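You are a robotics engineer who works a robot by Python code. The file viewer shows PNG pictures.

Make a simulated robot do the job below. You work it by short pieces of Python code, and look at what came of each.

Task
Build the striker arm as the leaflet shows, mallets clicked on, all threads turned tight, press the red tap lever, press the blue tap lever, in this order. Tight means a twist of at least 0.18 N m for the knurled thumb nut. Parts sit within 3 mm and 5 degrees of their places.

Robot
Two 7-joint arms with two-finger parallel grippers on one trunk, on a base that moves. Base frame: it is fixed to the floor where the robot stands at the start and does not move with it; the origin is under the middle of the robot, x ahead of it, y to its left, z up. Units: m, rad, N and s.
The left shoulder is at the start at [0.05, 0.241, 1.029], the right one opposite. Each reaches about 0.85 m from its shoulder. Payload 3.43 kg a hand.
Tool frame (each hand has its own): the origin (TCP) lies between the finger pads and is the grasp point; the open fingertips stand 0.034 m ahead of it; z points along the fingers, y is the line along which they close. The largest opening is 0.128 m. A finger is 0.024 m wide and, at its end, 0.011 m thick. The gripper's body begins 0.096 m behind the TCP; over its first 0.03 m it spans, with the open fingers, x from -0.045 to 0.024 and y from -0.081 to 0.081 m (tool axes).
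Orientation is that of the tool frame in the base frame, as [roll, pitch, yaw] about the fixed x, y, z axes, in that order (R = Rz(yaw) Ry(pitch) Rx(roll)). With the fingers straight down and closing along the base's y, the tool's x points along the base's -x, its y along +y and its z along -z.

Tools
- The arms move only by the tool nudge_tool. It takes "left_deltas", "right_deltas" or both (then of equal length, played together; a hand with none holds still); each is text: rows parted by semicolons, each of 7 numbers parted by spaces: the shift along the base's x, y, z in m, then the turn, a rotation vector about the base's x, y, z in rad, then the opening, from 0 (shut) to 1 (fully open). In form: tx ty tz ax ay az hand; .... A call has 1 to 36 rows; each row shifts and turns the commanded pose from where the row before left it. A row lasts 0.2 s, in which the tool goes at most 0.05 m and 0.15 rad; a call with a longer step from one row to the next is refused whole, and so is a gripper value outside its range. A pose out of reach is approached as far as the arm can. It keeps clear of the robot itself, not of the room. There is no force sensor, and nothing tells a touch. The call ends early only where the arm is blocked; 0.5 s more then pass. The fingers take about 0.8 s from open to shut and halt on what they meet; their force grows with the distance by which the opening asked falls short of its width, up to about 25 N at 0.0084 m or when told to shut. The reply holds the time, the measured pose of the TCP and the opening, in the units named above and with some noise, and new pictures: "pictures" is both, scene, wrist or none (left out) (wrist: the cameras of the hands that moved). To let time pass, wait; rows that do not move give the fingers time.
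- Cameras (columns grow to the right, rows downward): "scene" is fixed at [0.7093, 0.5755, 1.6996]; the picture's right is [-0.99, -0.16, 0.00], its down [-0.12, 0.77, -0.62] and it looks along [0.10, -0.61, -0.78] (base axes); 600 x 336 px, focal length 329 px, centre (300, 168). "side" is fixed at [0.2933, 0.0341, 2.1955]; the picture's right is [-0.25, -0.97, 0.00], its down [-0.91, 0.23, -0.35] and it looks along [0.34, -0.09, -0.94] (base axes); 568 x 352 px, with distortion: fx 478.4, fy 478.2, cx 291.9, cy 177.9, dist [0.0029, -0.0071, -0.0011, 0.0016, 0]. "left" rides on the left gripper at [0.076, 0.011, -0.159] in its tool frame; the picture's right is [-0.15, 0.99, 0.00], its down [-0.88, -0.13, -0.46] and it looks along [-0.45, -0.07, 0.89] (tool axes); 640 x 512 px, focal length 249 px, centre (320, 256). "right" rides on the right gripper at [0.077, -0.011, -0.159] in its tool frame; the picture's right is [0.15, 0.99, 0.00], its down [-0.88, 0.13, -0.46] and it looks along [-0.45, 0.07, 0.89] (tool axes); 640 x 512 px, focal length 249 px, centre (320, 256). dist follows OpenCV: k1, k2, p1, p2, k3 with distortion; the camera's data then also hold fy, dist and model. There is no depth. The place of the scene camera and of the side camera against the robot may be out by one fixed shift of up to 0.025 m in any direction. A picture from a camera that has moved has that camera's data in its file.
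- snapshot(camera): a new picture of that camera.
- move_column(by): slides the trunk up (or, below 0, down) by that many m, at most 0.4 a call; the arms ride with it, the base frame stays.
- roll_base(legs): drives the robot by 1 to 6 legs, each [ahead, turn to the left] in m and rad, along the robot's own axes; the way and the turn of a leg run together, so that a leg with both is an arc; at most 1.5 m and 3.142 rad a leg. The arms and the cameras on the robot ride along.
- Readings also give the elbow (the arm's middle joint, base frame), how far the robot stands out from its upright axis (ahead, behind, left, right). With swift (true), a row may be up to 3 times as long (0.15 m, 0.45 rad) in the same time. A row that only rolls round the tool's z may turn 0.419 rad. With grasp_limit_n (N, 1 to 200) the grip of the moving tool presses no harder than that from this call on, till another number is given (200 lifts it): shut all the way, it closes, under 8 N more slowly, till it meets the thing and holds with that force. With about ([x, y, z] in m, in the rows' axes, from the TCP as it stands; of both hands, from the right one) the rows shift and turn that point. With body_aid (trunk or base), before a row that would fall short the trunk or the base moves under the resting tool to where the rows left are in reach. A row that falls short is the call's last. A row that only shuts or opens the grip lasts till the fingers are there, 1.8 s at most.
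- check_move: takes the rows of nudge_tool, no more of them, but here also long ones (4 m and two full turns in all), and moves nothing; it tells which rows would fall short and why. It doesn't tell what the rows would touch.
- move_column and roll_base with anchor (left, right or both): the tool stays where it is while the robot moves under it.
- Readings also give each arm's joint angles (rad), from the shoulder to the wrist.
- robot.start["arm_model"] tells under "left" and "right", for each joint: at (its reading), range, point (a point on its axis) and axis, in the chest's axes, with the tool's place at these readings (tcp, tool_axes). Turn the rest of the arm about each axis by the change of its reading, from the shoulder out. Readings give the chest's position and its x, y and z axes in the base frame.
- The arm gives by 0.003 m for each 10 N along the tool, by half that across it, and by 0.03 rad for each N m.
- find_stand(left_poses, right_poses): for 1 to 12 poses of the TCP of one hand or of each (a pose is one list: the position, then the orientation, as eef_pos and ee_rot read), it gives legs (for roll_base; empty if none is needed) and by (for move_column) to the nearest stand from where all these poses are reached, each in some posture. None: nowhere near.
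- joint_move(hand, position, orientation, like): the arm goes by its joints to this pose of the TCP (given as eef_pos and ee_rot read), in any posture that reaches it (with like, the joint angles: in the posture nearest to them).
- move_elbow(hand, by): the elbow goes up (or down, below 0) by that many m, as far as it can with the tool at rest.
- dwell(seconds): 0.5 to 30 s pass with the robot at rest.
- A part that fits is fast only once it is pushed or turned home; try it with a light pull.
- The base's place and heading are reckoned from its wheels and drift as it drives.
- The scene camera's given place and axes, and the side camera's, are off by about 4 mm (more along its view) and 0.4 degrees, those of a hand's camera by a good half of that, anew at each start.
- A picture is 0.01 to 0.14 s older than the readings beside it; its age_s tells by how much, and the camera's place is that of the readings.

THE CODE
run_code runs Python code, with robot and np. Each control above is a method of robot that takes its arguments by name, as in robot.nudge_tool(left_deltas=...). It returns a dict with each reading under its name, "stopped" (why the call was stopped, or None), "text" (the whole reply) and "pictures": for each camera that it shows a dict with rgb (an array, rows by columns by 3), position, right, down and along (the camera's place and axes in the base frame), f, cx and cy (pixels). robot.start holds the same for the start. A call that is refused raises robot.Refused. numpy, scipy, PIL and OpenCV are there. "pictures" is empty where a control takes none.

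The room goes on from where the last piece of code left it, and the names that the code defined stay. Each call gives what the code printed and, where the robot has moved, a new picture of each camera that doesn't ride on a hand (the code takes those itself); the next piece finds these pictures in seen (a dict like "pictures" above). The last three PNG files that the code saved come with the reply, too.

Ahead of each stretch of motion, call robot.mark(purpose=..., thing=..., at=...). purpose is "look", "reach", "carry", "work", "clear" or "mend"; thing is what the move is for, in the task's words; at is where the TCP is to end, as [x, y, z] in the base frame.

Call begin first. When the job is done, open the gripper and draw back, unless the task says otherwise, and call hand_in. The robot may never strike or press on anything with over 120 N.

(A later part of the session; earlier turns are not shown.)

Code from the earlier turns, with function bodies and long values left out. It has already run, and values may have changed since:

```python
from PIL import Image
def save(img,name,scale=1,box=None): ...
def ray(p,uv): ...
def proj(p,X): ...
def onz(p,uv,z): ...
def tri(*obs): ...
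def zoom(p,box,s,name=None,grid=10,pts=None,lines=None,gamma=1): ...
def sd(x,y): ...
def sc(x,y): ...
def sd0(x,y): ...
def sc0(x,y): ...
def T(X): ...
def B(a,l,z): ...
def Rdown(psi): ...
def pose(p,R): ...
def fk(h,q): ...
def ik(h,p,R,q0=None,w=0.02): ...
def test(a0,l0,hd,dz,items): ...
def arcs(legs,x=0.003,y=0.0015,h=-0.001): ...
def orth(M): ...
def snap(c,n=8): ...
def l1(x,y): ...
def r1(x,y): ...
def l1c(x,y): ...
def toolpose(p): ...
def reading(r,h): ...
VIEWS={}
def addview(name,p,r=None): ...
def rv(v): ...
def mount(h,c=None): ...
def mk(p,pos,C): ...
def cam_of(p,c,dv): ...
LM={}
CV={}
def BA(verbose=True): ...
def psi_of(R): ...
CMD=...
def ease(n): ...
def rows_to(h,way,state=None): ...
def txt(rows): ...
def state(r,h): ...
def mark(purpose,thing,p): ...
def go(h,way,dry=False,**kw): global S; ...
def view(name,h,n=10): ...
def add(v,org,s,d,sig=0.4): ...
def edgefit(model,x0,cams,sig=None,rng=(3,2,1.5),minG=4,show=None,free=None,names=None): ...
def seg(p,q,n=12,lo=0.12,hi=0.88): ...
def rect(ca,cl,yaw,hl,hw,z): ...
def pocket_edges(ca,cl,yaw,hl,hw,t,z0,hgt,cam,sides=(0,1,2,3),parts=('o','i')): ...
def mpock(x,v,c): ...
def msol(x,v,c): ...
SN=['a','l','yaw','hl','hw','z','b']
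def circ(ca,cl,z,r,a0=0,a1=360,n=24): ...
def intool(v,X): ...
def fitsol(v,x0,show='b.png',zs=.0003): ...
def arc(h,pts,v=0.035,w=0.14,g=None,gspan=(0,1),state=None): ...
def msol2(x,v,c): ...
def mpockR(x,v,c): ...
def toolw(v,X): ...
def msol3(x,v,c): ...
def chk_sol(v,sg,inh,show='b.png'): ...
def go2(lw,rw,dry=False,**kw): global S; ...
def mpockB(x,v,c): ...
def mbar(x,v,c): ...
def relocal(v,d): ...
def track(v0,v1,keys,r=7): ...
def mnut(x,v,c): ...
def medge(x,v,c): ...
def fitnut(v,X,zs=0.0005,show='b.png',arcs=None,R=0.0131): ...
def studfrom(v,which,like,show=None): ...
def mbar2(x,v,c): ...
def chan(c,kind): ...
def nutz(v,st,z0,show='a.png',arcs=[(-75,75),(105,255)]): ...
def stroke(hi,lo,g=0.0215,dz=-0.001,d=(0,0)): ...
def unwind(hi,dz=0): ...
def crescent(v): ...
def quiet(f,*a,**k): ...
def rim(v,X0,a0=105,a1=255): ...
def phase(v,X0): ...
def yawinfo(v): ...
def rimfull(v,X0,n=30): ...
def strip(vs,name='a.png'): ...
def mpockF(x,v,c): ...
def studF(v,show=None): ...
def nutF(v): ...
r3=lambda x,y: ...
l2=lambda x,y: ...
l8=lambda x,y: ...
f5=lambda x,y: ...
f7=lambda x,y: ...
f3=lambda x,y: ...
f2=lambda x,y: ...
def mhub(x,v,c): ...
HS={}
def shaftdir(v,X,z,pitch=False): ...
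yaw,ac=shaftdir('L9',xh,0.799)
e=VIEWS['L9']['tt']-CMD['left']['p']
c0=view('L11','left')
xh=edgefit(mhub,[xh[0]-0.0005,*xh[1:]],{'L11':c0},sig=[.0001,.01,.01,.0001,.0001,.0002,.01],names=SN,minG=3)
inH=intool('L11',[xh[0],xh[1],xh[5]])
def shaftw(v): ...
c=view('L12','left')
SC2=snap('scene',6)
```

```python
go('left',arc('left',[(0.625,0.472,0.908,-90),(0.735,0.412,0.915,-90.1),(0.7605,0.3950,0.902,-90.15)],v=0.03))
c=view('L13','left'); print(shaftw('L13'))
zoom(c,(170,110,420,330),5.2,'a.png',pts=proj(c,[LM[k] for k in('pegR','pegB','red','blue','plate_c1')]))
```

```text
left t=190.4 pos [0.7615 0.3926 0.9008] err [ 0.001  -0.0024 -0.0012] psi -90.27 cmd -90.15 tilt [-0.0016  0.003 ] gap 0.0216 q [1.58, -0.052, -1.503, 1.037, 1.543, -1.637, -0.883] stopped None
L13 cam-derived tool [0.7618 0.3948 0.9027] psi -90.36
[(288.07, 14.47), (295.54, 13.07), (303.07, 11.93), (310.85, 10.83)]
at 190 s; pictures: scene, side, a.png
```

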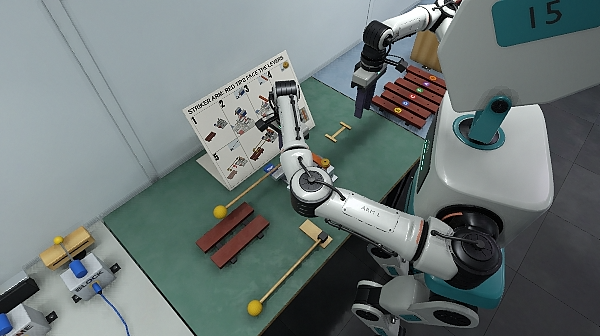

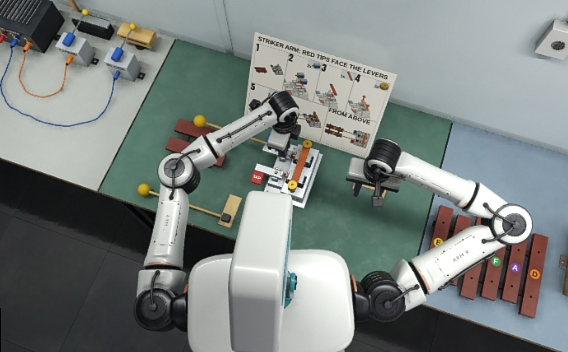

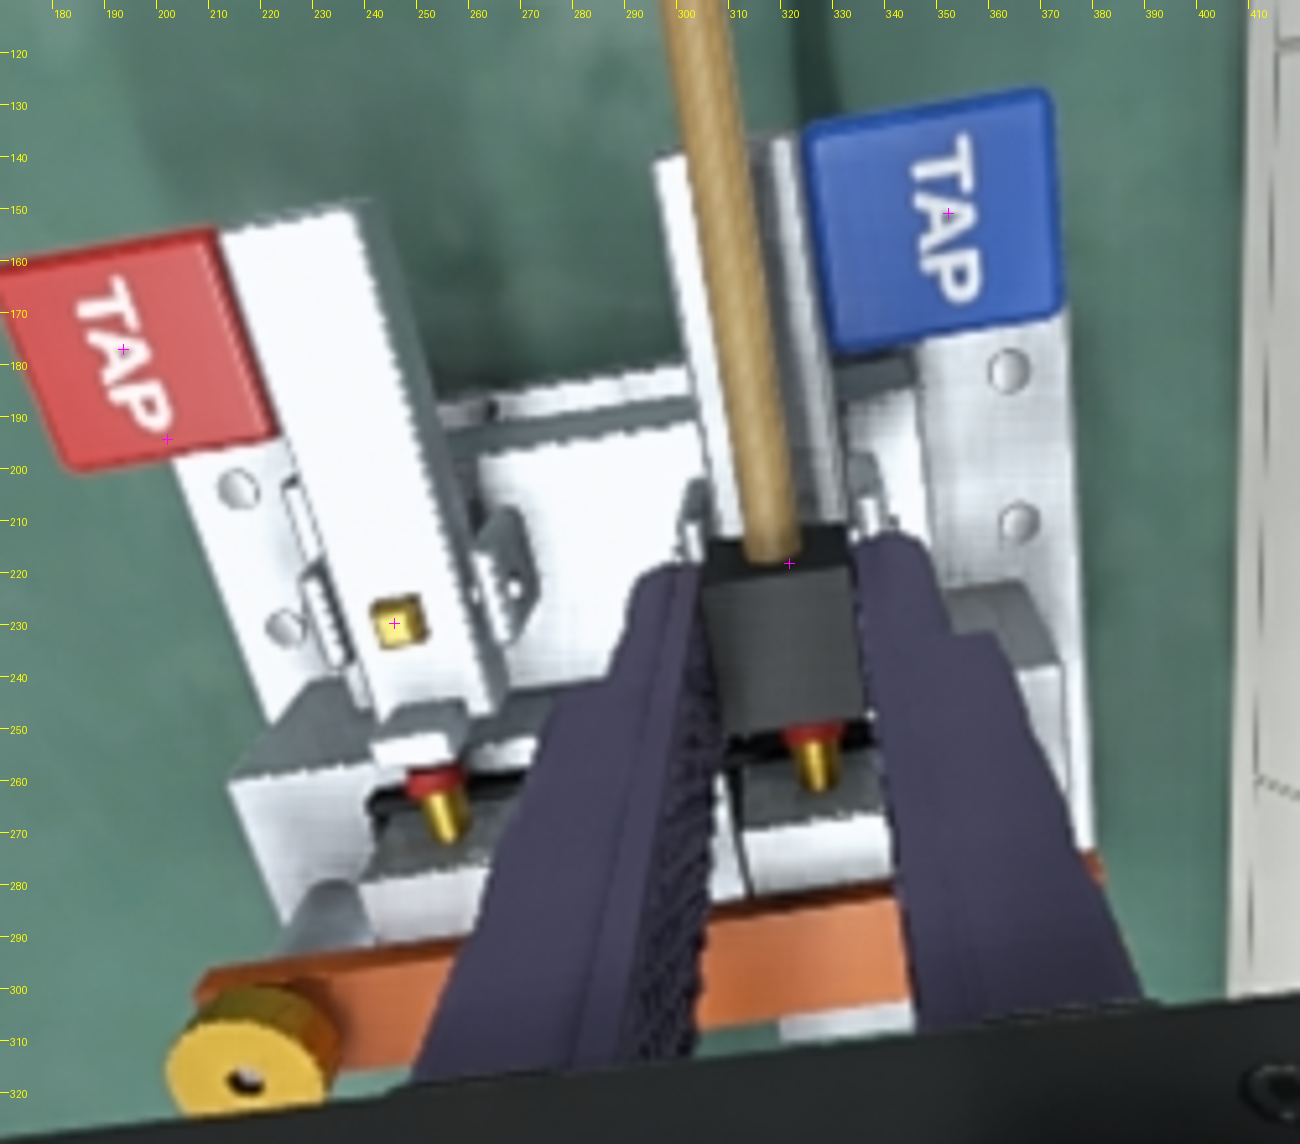

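```python
d=track('L5','L13',['pegR','red','blue']); print(d,{k:proj(CV['L13'],LM[k]) for k in d})
def mlev(x,v,c):
    a,l,z,hw,lf,yaw,b=x; out=[]; Rz=rv([0,0,yaw]); o=np.array([a,l,z])
    for da,parts in LV[v]:
        ins=o+Rz@[da,0.04,0]
        for p in parts:
            if p=='n': P_=seg([da-hw,0.012,0],[da-hw,lf,0],n=14,lo=0,hi=.9)
            if p=='f': P_=seg([da+hw,0.012,0],[da+hw,lf,0],n=14,lo=0,hi=.9)
            if p=='e': P_=seg([da-hw,lf,0],[da+hw,lf,0],n=8)
            if p=='e1': P_=seg([da-hw,lf,0],[da+hw,lf,0],n=3,lo=.06,hi=.2)
            out.append((o+P_@Rz.T,ins,1,'g',1))
    return out
LV={'L5':[(-0.034,['n','f','e']),(0.034,['n','e'])],'R7':[(-0.034,['n','f','e']),(0.034,['n','e'])],'R35':[(-0.034,['f','e']),(0.034,['n','f','e'])],'L13':[(-0.034,['n','f','e']),(0.034,['n','e1'])]}
LN=['a','l','z','hw','lf','yaw','b']
xl=edgefit(mlev,[0.7283,0.3966,0.8435,0.0105,0.064,0,0.3],{v:CV[v] for v in('L5','R7','R35')},sig=[.001,.00001,.002,.002,.01,.01,.5],names=LN,minG=10,rng=(5,2,1.5),show='a.png')
x13=edgefit(mlev,xl,{'L13':CV['L13']},sig=[.01,.01,.0005,.00005,.00001,.002,.3],names=LN,minG=10,show='b.png')
print('pegR seen at',onz(CV['L13'],d['pegR'],LM['pegR'][2])-LM['pegR'])
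HS['L13']=()
print('hub bottom',toolw('L13',inH+[0,0,0.022]))
```

```text
lost pegR 0.5198602372431796
{'red': array([193.9294, 178.4193]), 'blue': array([350.8981, 153.6619])} {'red': array([193.8086, 177.2166]), 'blue': array([352.3324, 151.0915])}
n 133 rms px 0.30 med 0.15
  a=0.7284(0.0001) l=0.3966(0.0000) z=0.8448(0.0002) hw=0.0095(0.0001) lf=0.0641(0.0001) yaw=0.0073(0.0010) b=0.9628(0.1210)
n 36 rms px 0.26 med 0.19
  a=0.7282(0.0002) l=0.3952(0.0001) z=0.8440(0.0006) hw=0.0095(0.0000) lf=0.0641(0.0000) yaw=0.0071(0.0016) b=1.0150(0.0964)
Traceback (most recent call last):
  File "code81", line 18, in <module>
    print('pegR seen at',onz(CV['L13'],d['pegR'],LM['pegR'][2])-LM['pegR'])
                                       ~^^^^^^^^
KeyError: 'pegR'
at 190 s; pictures: a.png, b.png
```

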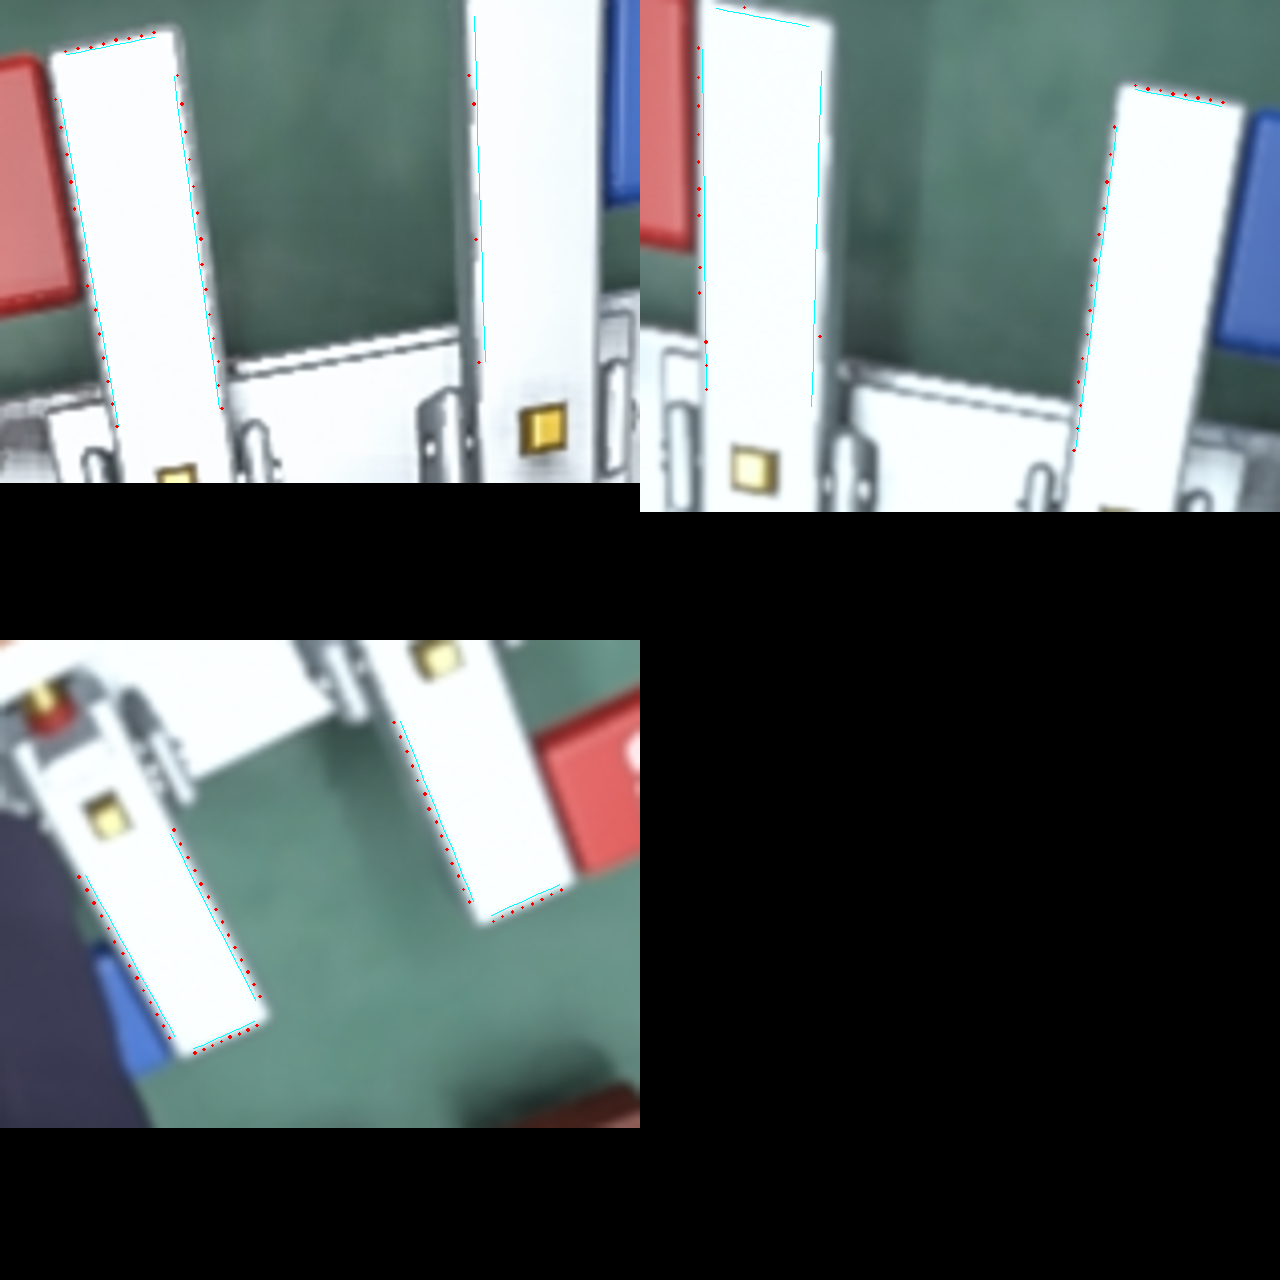

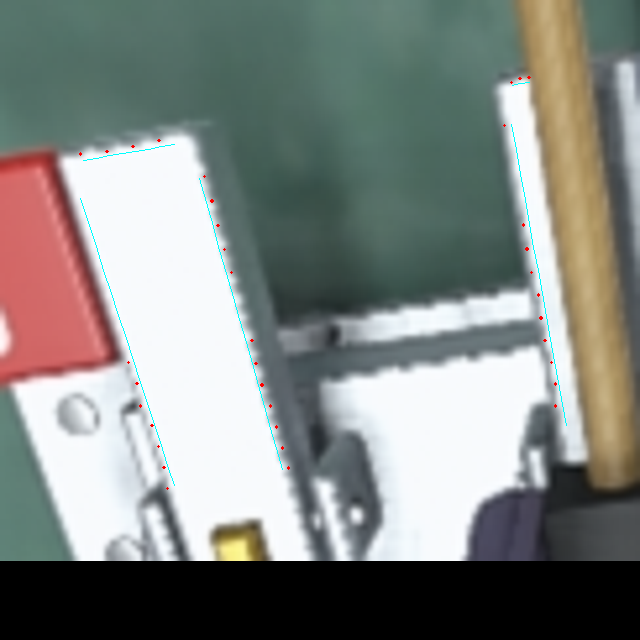

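```python
from scipy.spatial import ConvexHull
def mpeg(x,v,c):
    a,l,zt,h,hw,b=x; out=[]
    for da in PG[v]:
        cs=np.array([[a+da+sa*hw,l+sl*hw,z] for z in(zt,zt-h) for sa,sl in((1,1),(-1,1),(-1,-1),(1,-1))])
        key=(v,da)
        if key not in HULL: HULL[key]=ConvexHull(proj(c,cs)).vertices
        hv=HULL[key]
        for i in range(len(hv)):
            p,q=hv[i],hv[(i+1)%len(hv)]
            if abs(p-q)==4: continue
            out.append((seg(cs[p],cs[q],n=5,lo=.25,hi=.75),cs.mean(0),-1,'b',-1))
    return out
_chan2=chan
def chan(c,kind): return c['rgb'][...,2].astype(float) if kind=='b' else _chan2(c,kind)
HULL={}; PG={'L5':(-.034,.034),'R7':(-.034,.034),'R14':(-.034,.034),'R3':(-.034,),'L2':(-.034,.034),'L13':(-.034,)}
GN=['a','l','zt','h','hw','b']
xg=edgefit(mpeg,[0.7283,0.3966,0.851,0.007,0.0042,0.3],{v:CV[v] for v in('L5','R7','R14','L2')},sig=[.003,.003,.003,.003,.002,.3],names=GN,minG=10,show='a.png')
def pegs(v,which=(-.034,),show=None):
    PG[v]=which
    return edgefit(mpeg,xg,{v:CV[v]},sig=[.003,.003,.0003,.00005,.00005,.2],names=GN,minG=10,show=show)
g13=pegs('L13',show='b.png')
print('hub bottom',toolw('L13',inH+[0,0,0.022]),'peg B',g13[:3]+[0.034,0,0])
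```

```text
n 160 rms px 0.27 med 0.16
  a=0.7284(0.0000) l=0.3965(0.0000) zt=0.8507(0.0002) h=0.0055(0.0003) hw=0.0041(0.0001) b=0.3680(0.2048)
n 20 rms px 0.17 med 0.11
  a=0.7279(0.0001) l=0.3953(0.0002) zt=0.8507(0.0003) h=0.0055(0.0000) hw=0.0040(0.0000) b=0.3821(0.0860)
hub bottom [0.7615 0.3951 0.8632] peg B [0.7619 0.3953 0.8507]
at 190 s; pictures: a.png, b.png
```

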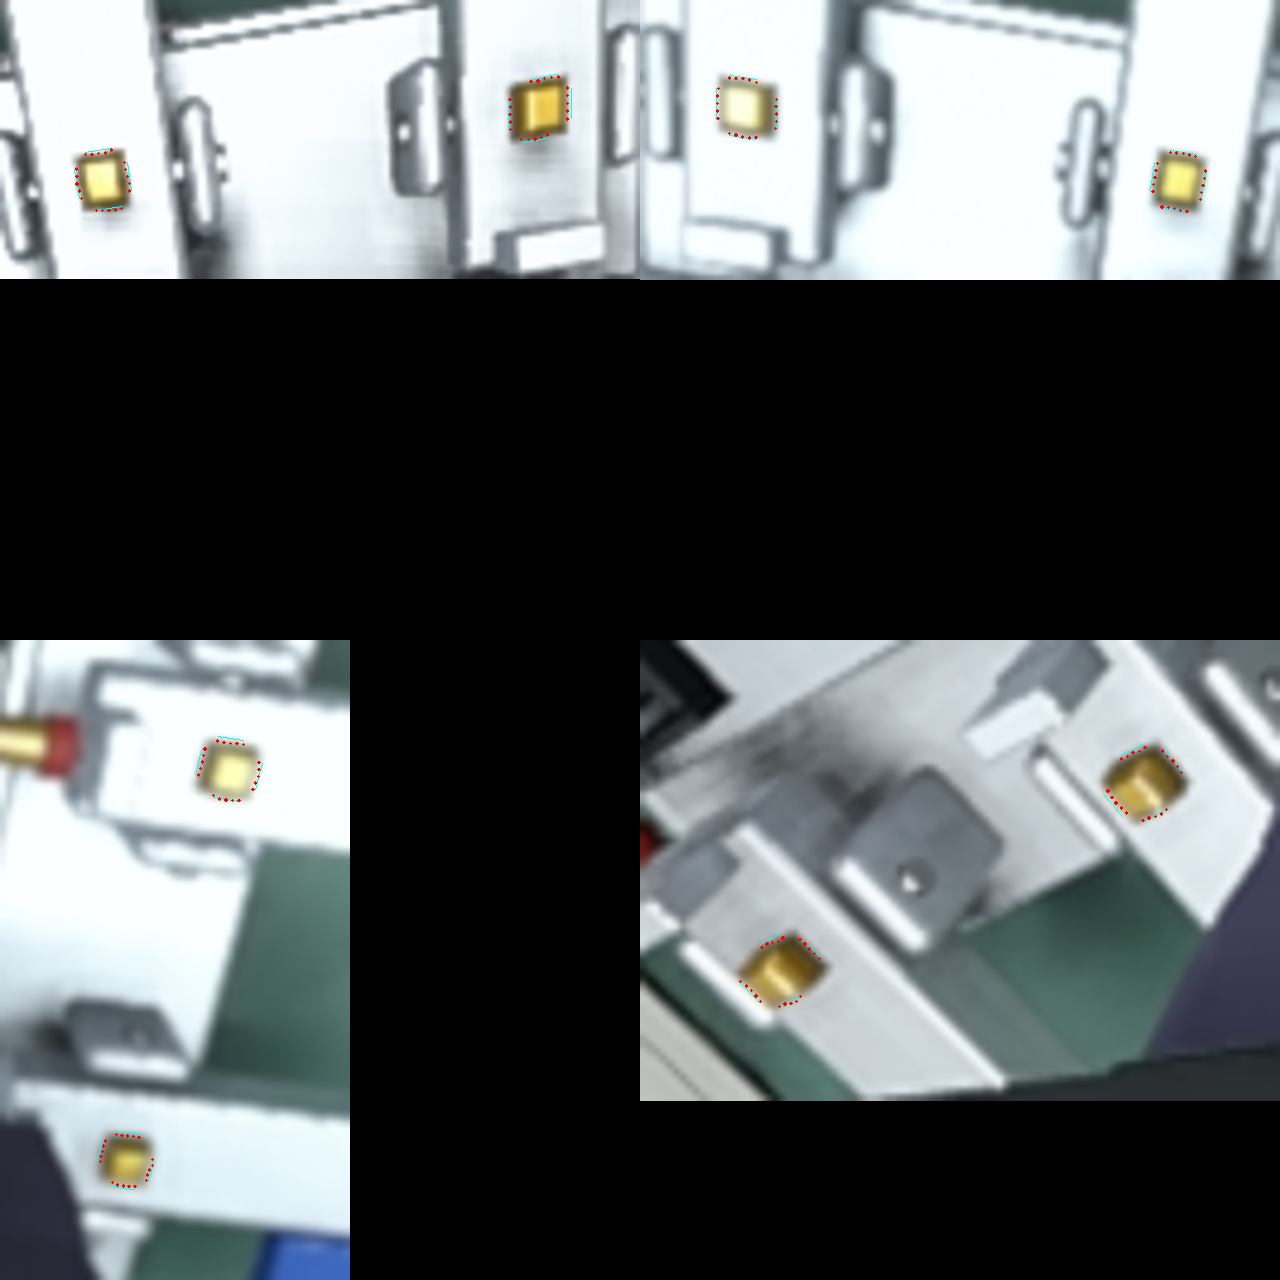

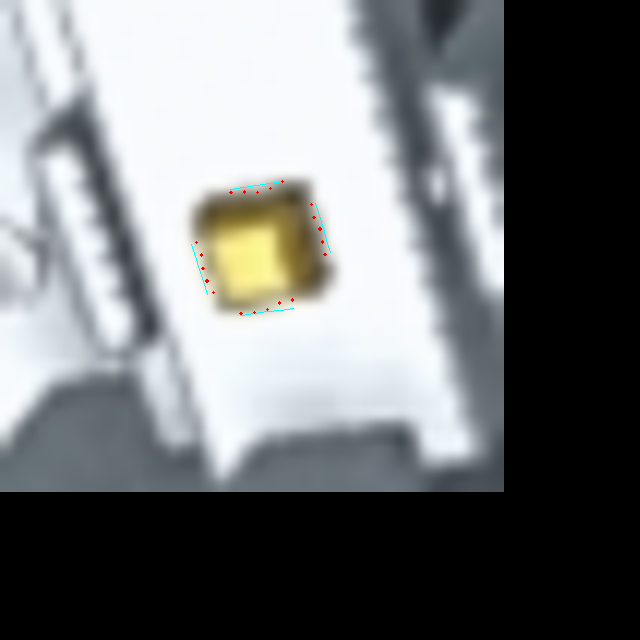

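```python
def chk_hub(v,da,inH,like):
    c=view(v,'left'); LV[v]=LV[like]
    g=quiet(pegs,v,(-da,)) if da>0 else None
    xx=quiet(edgefit,mlev,xl,{v:c},sig=[.01,.01,.0005,.00005,.00001,.002,.3],names=LN,minG=10)
    hb=toolw(v,inH+[0,0,0.022])
    if g is not None: print('by peg  ',g[:3]+[da,0,0]-hb)
    print('by lever',np.array([xx[0]+da,xx[1]-0.0001,xx[2]+0.006])-hb,'hub bottom',hb,'shaft',shaftw(v)); return c
go('left',[dict(d=[0.0004,0.0002,-0.0095],dpsi=0.35,n=3)])
c=chk_hub('L14',0.034,inH,'L13'); zoom(c,(270,170,370,280),9,'a.png')
```

```text
left t=191.3 pos [0.7626 0.3955 0.8914] err [ 0.0017  0.0003 -0.0011] psi -89.75 cmd -89.80 tilt [-0.0016 -0.    ] gap 0.0216 q [1.562, -0.051, -1.51, 1.037, 1.532, -1.62, -0.874] stopped None
L14 cam-derived tool [0.7623 0.3954 0.8927] psi -89.68
by peg   [-0.0002  0.0001 -0.0029]
by lever [ 0.0002 -0.0001 -0.0032] hub bottom [0.7623 0.3967 0.8536] shaft [(288.07, 14.4), (295.55, 13.1), (303.1, 12.13), (310.88, 10.7)]
at 191 s; pictures: scene, side, a.png
```

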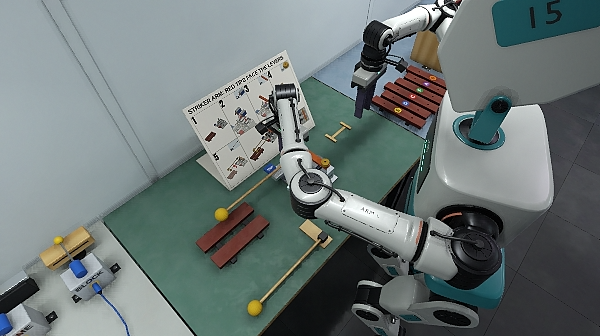

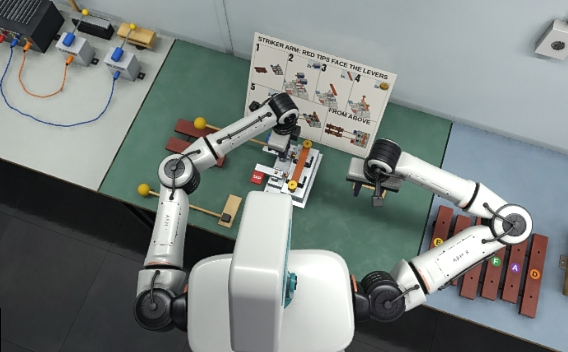

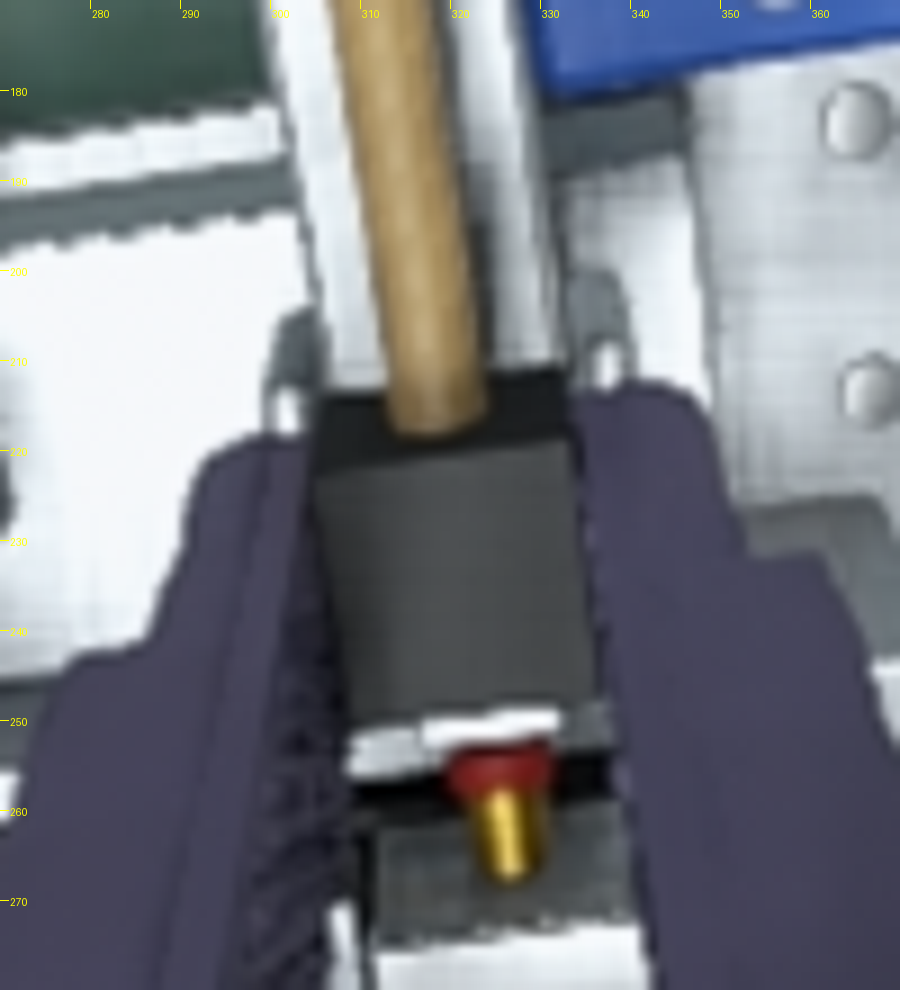

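```python
mark('work','mallet',[0.7623,0.3953,0.882])
go('left',[dict(d=[0,0,-0.013],n=5)])
c=chk_hub('L15',0.034,inH,'L13'); zoom(c,(270,120,390,280),7,'a.png')
```

```text
left t=192.5 pos [0.7621 0.3944 0.8834] err [ 0.0012 -0.0008  0.0039] psi -89.75 cmd -89.80 tilt [0.0006 0.002 ] gap 0.0216 q [1.543, -0.051, -1.517, 1.037, 1.518, -1.606, -0.876] stopped None
L15 cam-derived tool [0.7626 0.3943 0.8831] psi -89.74
by peg   [-0.0006 -0.0001  0.0059]
by lever [-0.0002 -0.0001  0.0058] hub bottom [0.7623 0.3957 0.8448] shaft [(288.05, 14.3), (295.55, 13.1), (303.15, 11.97), (310.63, 10.27)]
at 193 s; pictures: scene, side, a.png
```

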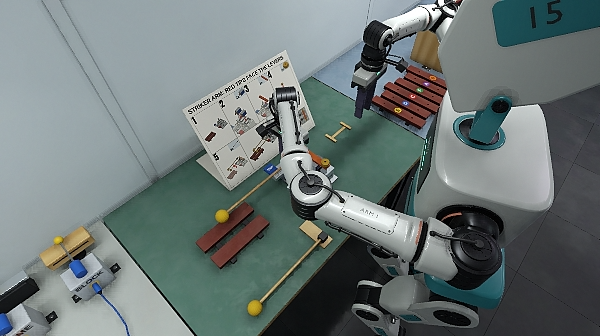

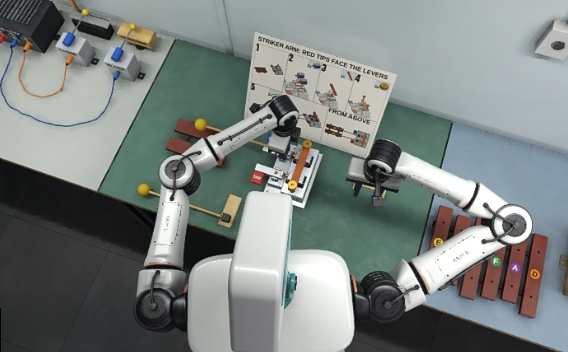

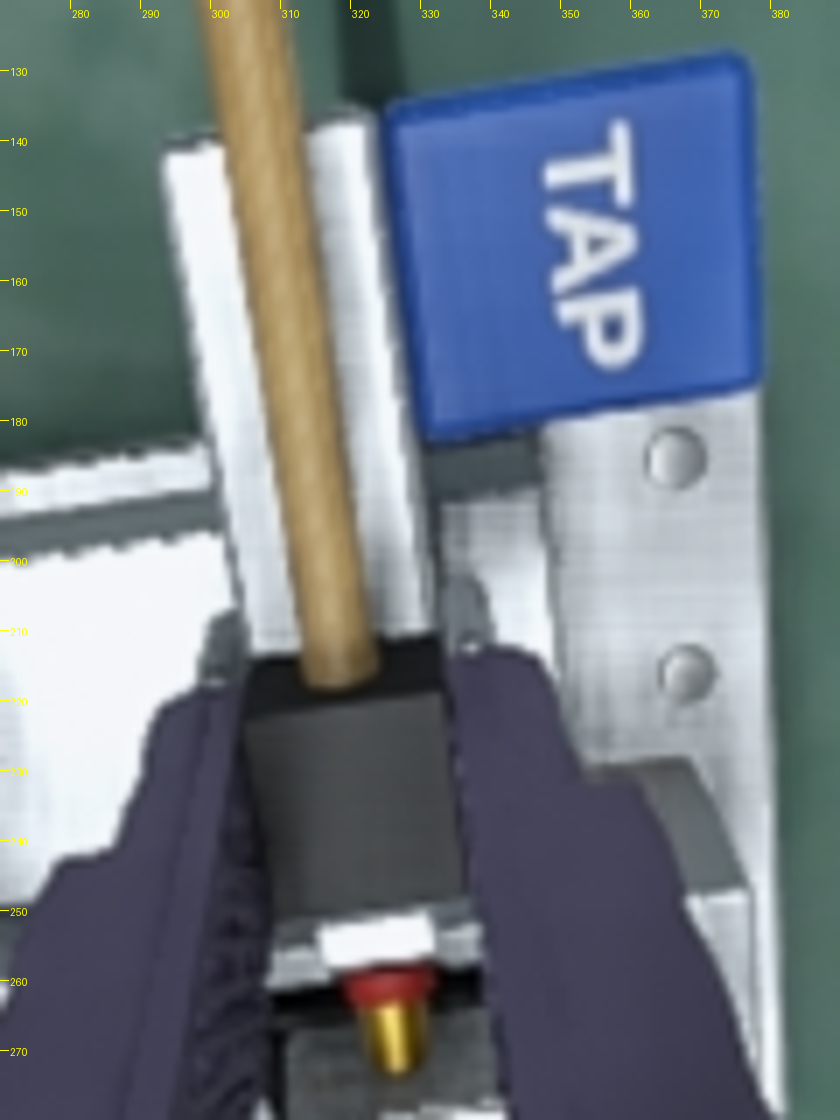

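```python
go('left',[dict(d=[0,0,-0.0025],n=2)])
c=chk_hub('L16',0.034,inH,'L13')
go('left',[dict(d=[0,0,0.0093],n=4)])
c=chk_hub('L17',0.034,inH,'L13'); 
Image.fromarray(np.hstack([np.array(zoom(CV[k],(280,180,360,280),8)) for k in('L16','L17')])).save('a.png')
```

```text
left t=193.2 pos [0.7622 0.3924 0.8809] err [ 0.0013 -0.0028  0.0039] psi -89.87 cmd -89.80 tilt [-0.0006  0.004 ] gap 0.0216 q [1.543, -0.052, -1.517, 1.035, 1.517, -1.606, -0.876] stopped None
L16 cam-derived tool [0.7619 0.3938 0.882 ] psi -89.76
by peg   [0.0002 0.0006 0.0078]
by lever [0.0003 0.0004 0.0072] hub bottom [0.762  0.3945 0.843 ] shaft [(288.02, 14.23), (295.54, 13.07), (303.13, 11.93), (310.55, 10.17)]
left t=194.1 pos [0.7622 0.3924 0.8809] err [ 0.0013 -0.0028 -0.0054] psi -89.87 cmd -89.80 tilt [-0.0006  0.004 ] gap 0.0216 q [1.571, -0.047, -1.546, 1.044, 1.557, -1.592, -0.871] stopped None
L17 cam-derived tool [0.7619 0.3939 0.8821] psi -89.77
by peg   [0.0002 0.0006 0.0077]
by lever [0.0004 0.0004 0.0073] hub bottom [0.762  0.3945 0.843 ] shaft [(288.02, 14.23), (295.54, 13.07), (303.07, 12.07), (310.55, 10.23)]
at 194 s; pictures: scene, side, a.png
```

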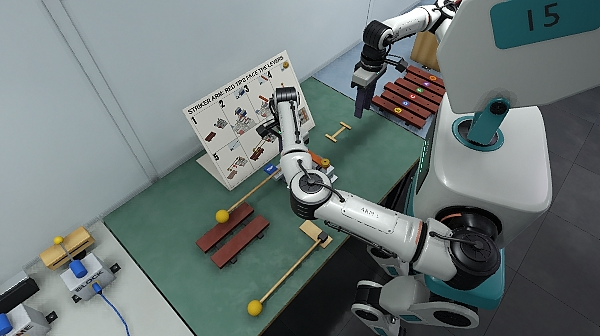

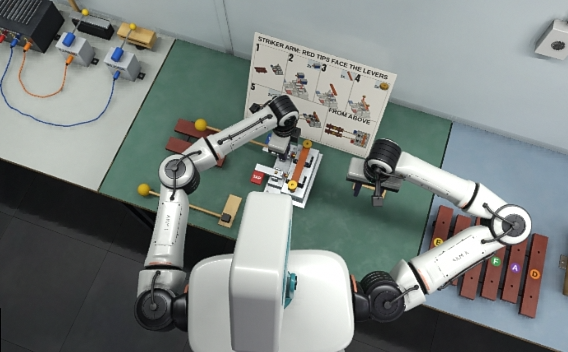

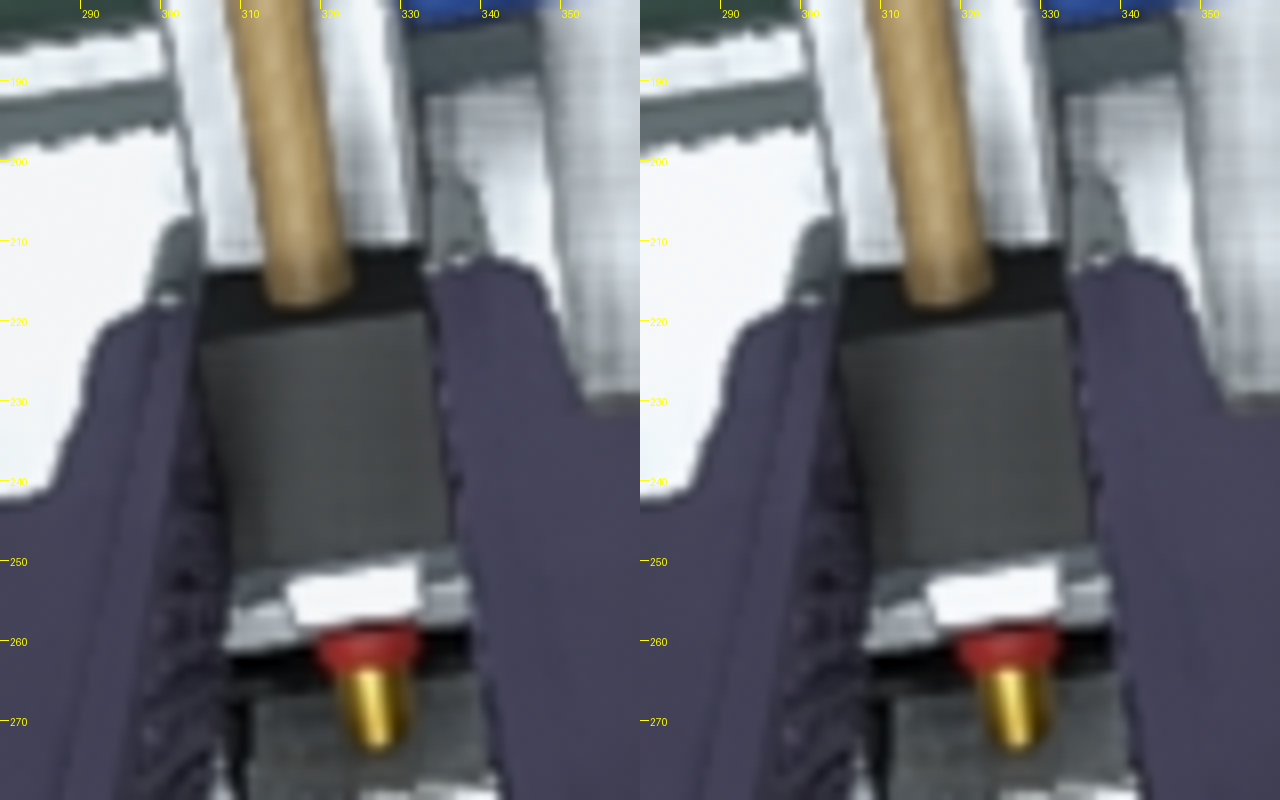

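```python
mark('clear','mallet',[0.762,0.394,0.92])
go('left',[dict(d=[0,-0.0012,-0.0047],n=1),dict(g=0.036,n=1),dict(d=[0,0,0.036],n=3)])
c=view('L18','left'); zoom(c,(190,0,420,330),4,'b.png')
mark('reach','second mallet',[0.5258,0.4955,0.822])
go('left',arc('left',[(0.70,0.42,0.928,-89.9),(0.56,0.485,0.90,-90),(0.5235,0.4952,0.866,-90.1)]))
c=view('L19','left')
xh=edgefit(mhub,[0.5258,0.4955,np.pi/2,0.0118,0.0107,0.807,0],{'L19':c},sig=[.01,.01,.01,.0002,.0002,.0003,.01],names=SN,minG=3,show='a.png')
yaw,ac=shaftdir('L19',xh,0.799); print(yaw,ac)
```

```text
left t=195.9 pos [0.7616 0.3951 0.9149] err [ 0.0007  0.0011 -0.0027] psi -89.87 cmd -89.80 tilt [-0.0006  0.002 ] gap 0.0363 q [1.62, -0.052, -1.503, 1.03, 1.578, -1.653, -0.876] stopped None
L18 cam-derived tool [0.7622 0.3938 0.9178] psi -89.74
left t=198.1 pos [0.524  0.4932 0.8665] err [ 0.0005 -0.002   0.0005] psi -89.70 cmd -90.10 tilt [-0.0006 -0.    ] gap 0.0363 q [1.503, 0.723, -1.527, 2.234, 1.529, -1.6, -0.452] stopped None
L19 cam-derived tool [0.5238 0.4946 0.8671] psi -89.79
n 38 rms px 0.12 med 0.09
  a=0.5256(0.0001) l=0.4955(0.0001) yaw=1.5715(0.0062) hl=0.0119(0.0001) hw=0.0106(0.0001) z=0.8070(0.0003) b=0.0000(0.0100)
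90.12177381891442 0.5255730179760084
at 198 s; pictures: scene, side, b.png, a.png
```

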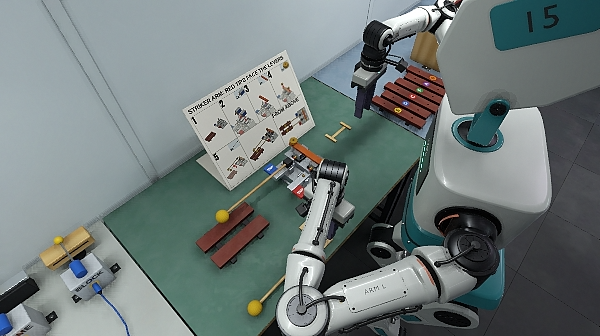

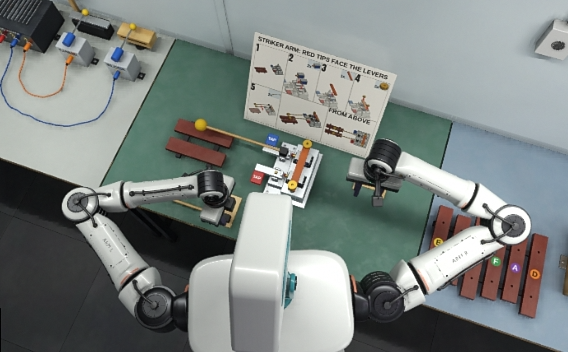

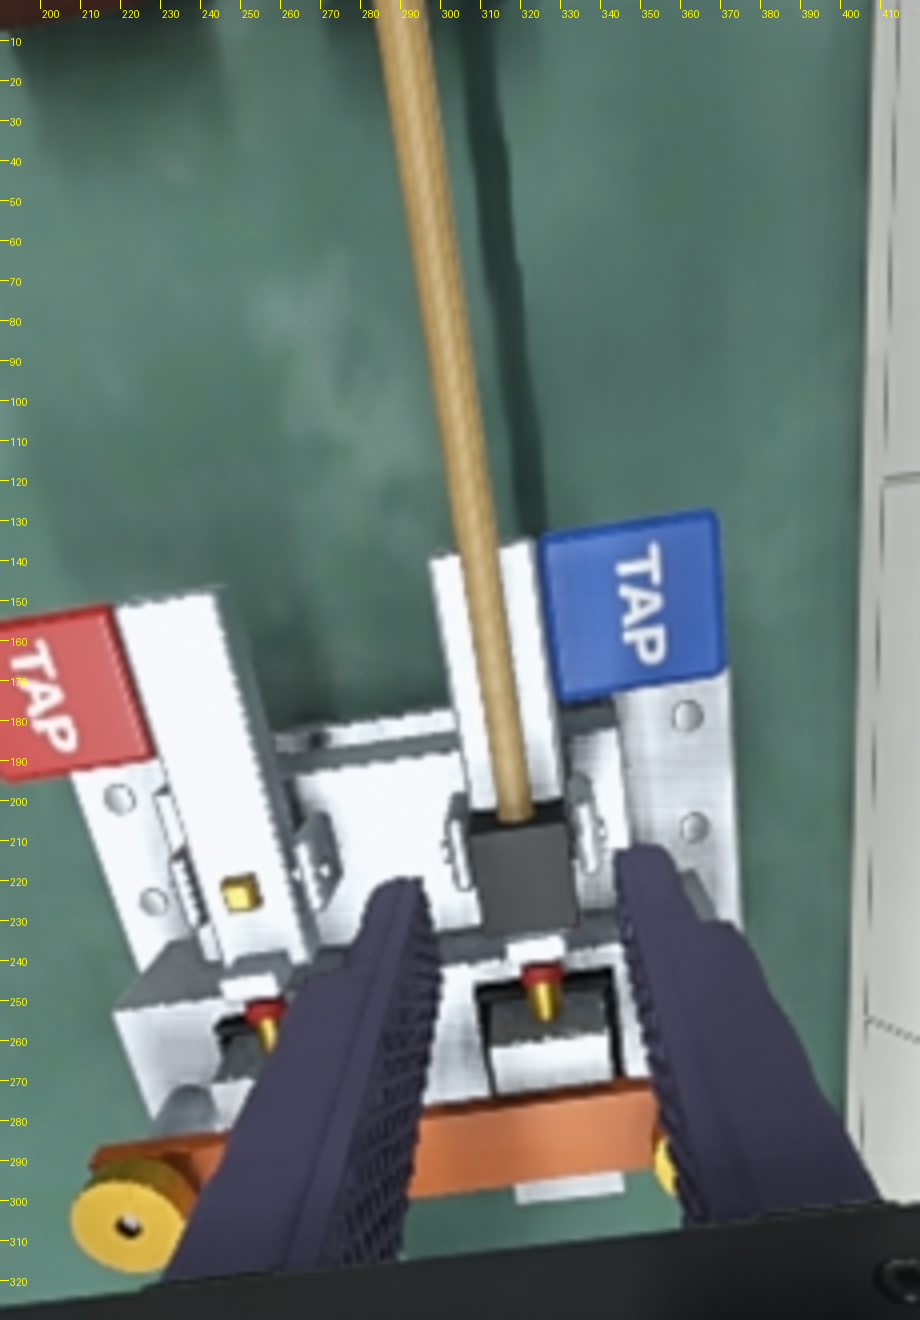

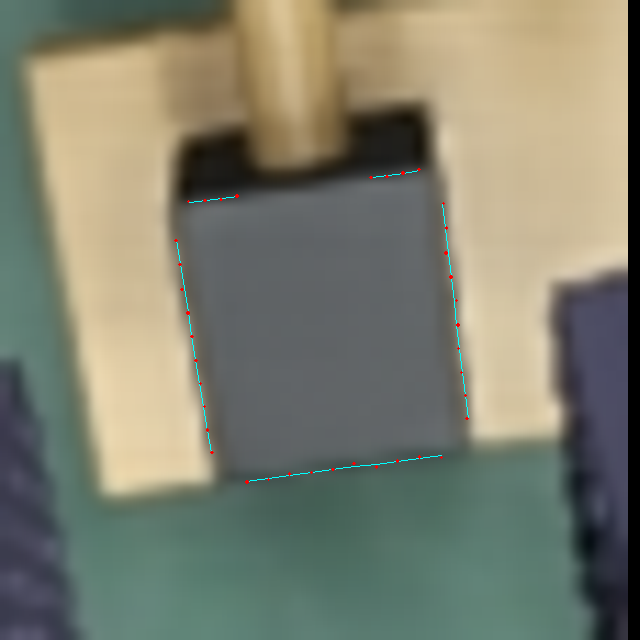

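```python
go('left',[dict(p=[xh[0]-0.001,xh[1]+0.0004,0.8232],psi=-90.1,g=0.034,v=0.02)])
c=view('L20','left'); xh=edgefit(mhub,xh,{'L20':c},sig=[.01,.01,.01,.0002,.0002,.0003,.01],names=SN,minG=3); e=intool('L20',[xh[0],xh[1],xh[5]]); print(e)
if abs(e[0])<0.0025 and abs(e[1])<0.002:
    go('left',[dict(g=0.0138,n=1)])
    c0=view('L21','left'); HS['L21']=(2,)
    X=toolw('L21',[e[0],0,e[2]])
    xh=edgefit(mhub,[X[0],X[1],*xh[2:]],{'L21':c0},sig=[.0001,.01,.01,.0001,.0001,.0002,.01],names=SN,minG=3); inH2=intool('L21',[xh[0],xh[1],xh[5]]); print(inH2,shaftw('L21'))
    mark('carry','second mallet',[0.6944,0.3965-inH2[0],0.881])
    go('left',arc('left',[(0.53,0.493,0.868,-90.1),(0.58,0.465,0.91,-90),(0.67,0.408,0.915,-89.9),(0.6930,0.3968-inH2[0],0.901,-89.85)],v=0.03))
    c=view('L22','left'); print(shaftw('L22'))
    zoom(c,(220,110,470,330),5.2,'a.png',pts=proj(c,[LM[k] for k in('pegR','pegB','red','blue','plate_c1')]))
```

```text
left t=199.6 pos [0.5262 0.4965 0.8225] err [ 0.0017  0.0006 -0.0007] psi -90.27 cmd -90.10 tilt [-0.0056  0.    ] gap 0.0345 q [1.417, 0.723, -1.592, 2.206, 1.408, -1.543, -0.483] stopped None
L20 cam-derived tool [0.5257 0.4964 0.8254] psi -90.27
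n 38 rms px 0.11 med 0.09
  a=0.5258(0.0001) l=0.4951(0.0001) yaw=1.5751(0.0058) hl=0.0118(0.0001) hw=0.0107(0.0001) z=0.8070(0.0003) b=0.0000(0.0100)
[-0.0013 -0.0001  0.0169]
left t=200.4 pos [0.5267 0.4962 0.8225] err [ 0.0021  0.0003 -0.0007] psi -90.38 cmd -90.10 tilt [-0.0026  0.002 ] gap 0.0214 q [1.417, 0.721, -1.592, 2.206, 1.408, -1.543, -0.482] stopped None
L21 cam-derived tool [0.5263 0.4958 0.824 ] psi -90.28
n 18 rms px 0.13 med 0.09
  a=0.5264(0.0001) l=0.4955(0.0001) yaw=1.5753(0.0069) hl=0.0118(0.0001) hw=0.0107(0.0001) z=0.8070(0.0002) b=0.0000(0.0100)
[-0.0006 -0.      0.0163] [(285.5, 14.33), (293.54, 13.13), (301.67, 12.07), (309.67, 11.2)]
left t=202.9 pos [0.6956 0.3979 0.9022] err [0.0026 0.0005 0.0012] psi -89.75 cmd -89.85 tilt [ 0.0016 -0.003 ] gap 0.0214 q [1.562, 0.136, -1.485, 1.45, 1.553, -1.649, -0.648] stopped None
L22 cam-derived tool [0.6962 0.398  0.9034] psi -89.74
[(285.34, 14.73), (293.5, 13.13), (301.53, 12.27), (292.42, 33.17)]
at 203 s; pictures: scene, side, a.png
```

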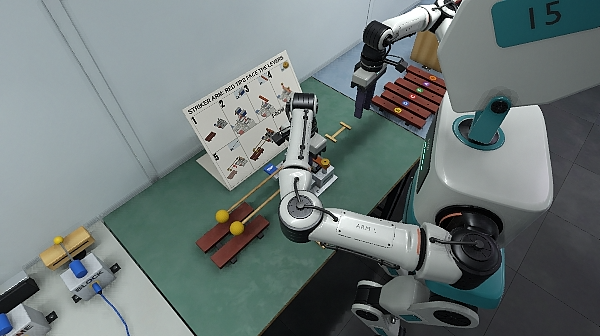

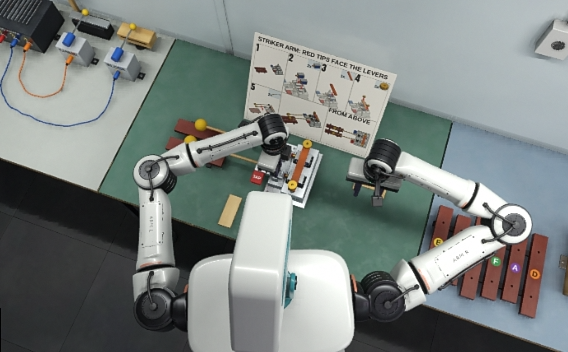

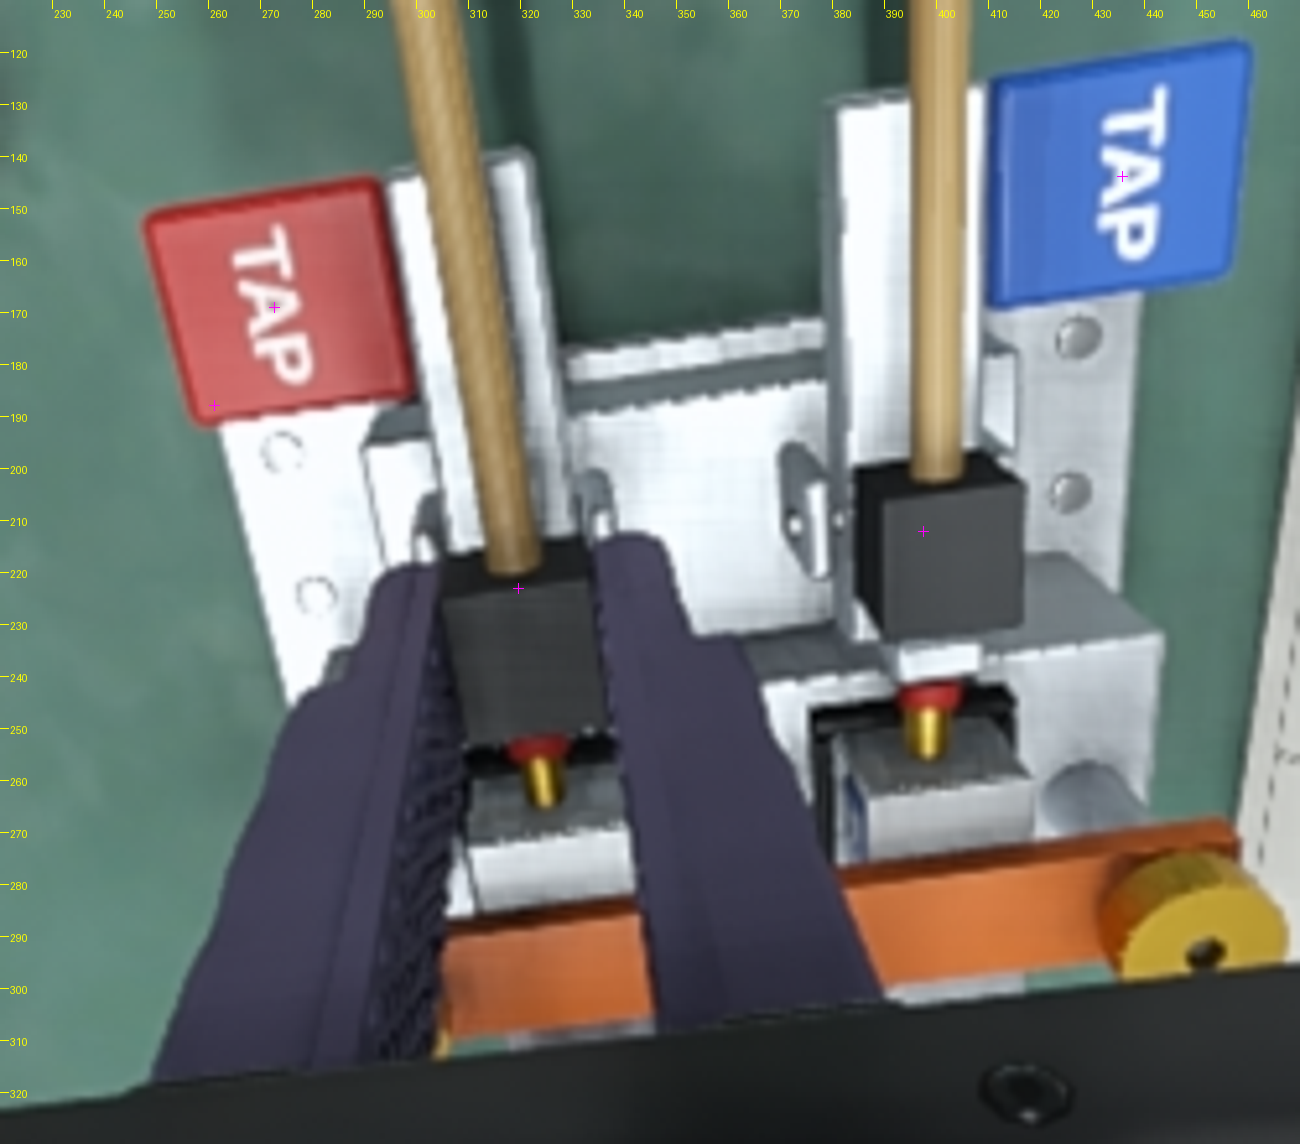

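```python
LV['L22']=[(-0.034,['f','e1']),(0.034,['n','e1'])]
x22=edgefit(mlev,xl,{'L22':CV['L22']},sig=[.01,.01,.0005,.00005,.00001,.002,.1],names=LN,minG=10,show='a.png',rng=(3,2.5,2))
HS['L22']=(1,3)
hB=edgefit(lambda x,v,c:[(seg(*e[:2],n=8),np.array([x[0],x[1],x[5]]),-1,'g',0) for e in [rect(*x[:6])[0][i] for i in(2,3)]],[0.7623,0.3965,np.pi/2,0.0118,0.0107,0.8655,0],{'L22':CV['L22']},sig=[.01,.01,.002,.0001,.0001,.0003,.01],names=SN,minG=10,show='b.png')
hb=toolw('L22',inH2+[0,0,0.022]); print(hb,'by lever',np.array([x22[0]-0.034,x22[1]-0.0001,x22[2]+0.006])-hb,'by hub B',np.array([hB[0]-0.068,hB[1]])-hb[:2])
```

```text
n 33 rms px 0.33 med 0.21
  a=0.7281(0.0001) l=0.3962(0.0001) z=0.8447(0.0005) hw=0.0095(0.0000) lf=0.0641(0.0000) yaw=0.0058(0.0019) b=0.9963(0.0820)
n 14 rms px 0.31 med 0.22
  a=0.7632(0.0002) l=0.3941(0.0002) yaw=1.5711(0.0020) hl=0.0118(0.0001) hw=0.0107(0.0001) z=0.8655(0.0003) b=0.0000(0.0100)
[0.696  0.3972 0.8645] by lever [-0.0019 -0.0011 -0.0138] by hub B [-0.0008 -0.0031]
at 203 s; pictures: a.png, b.png
```

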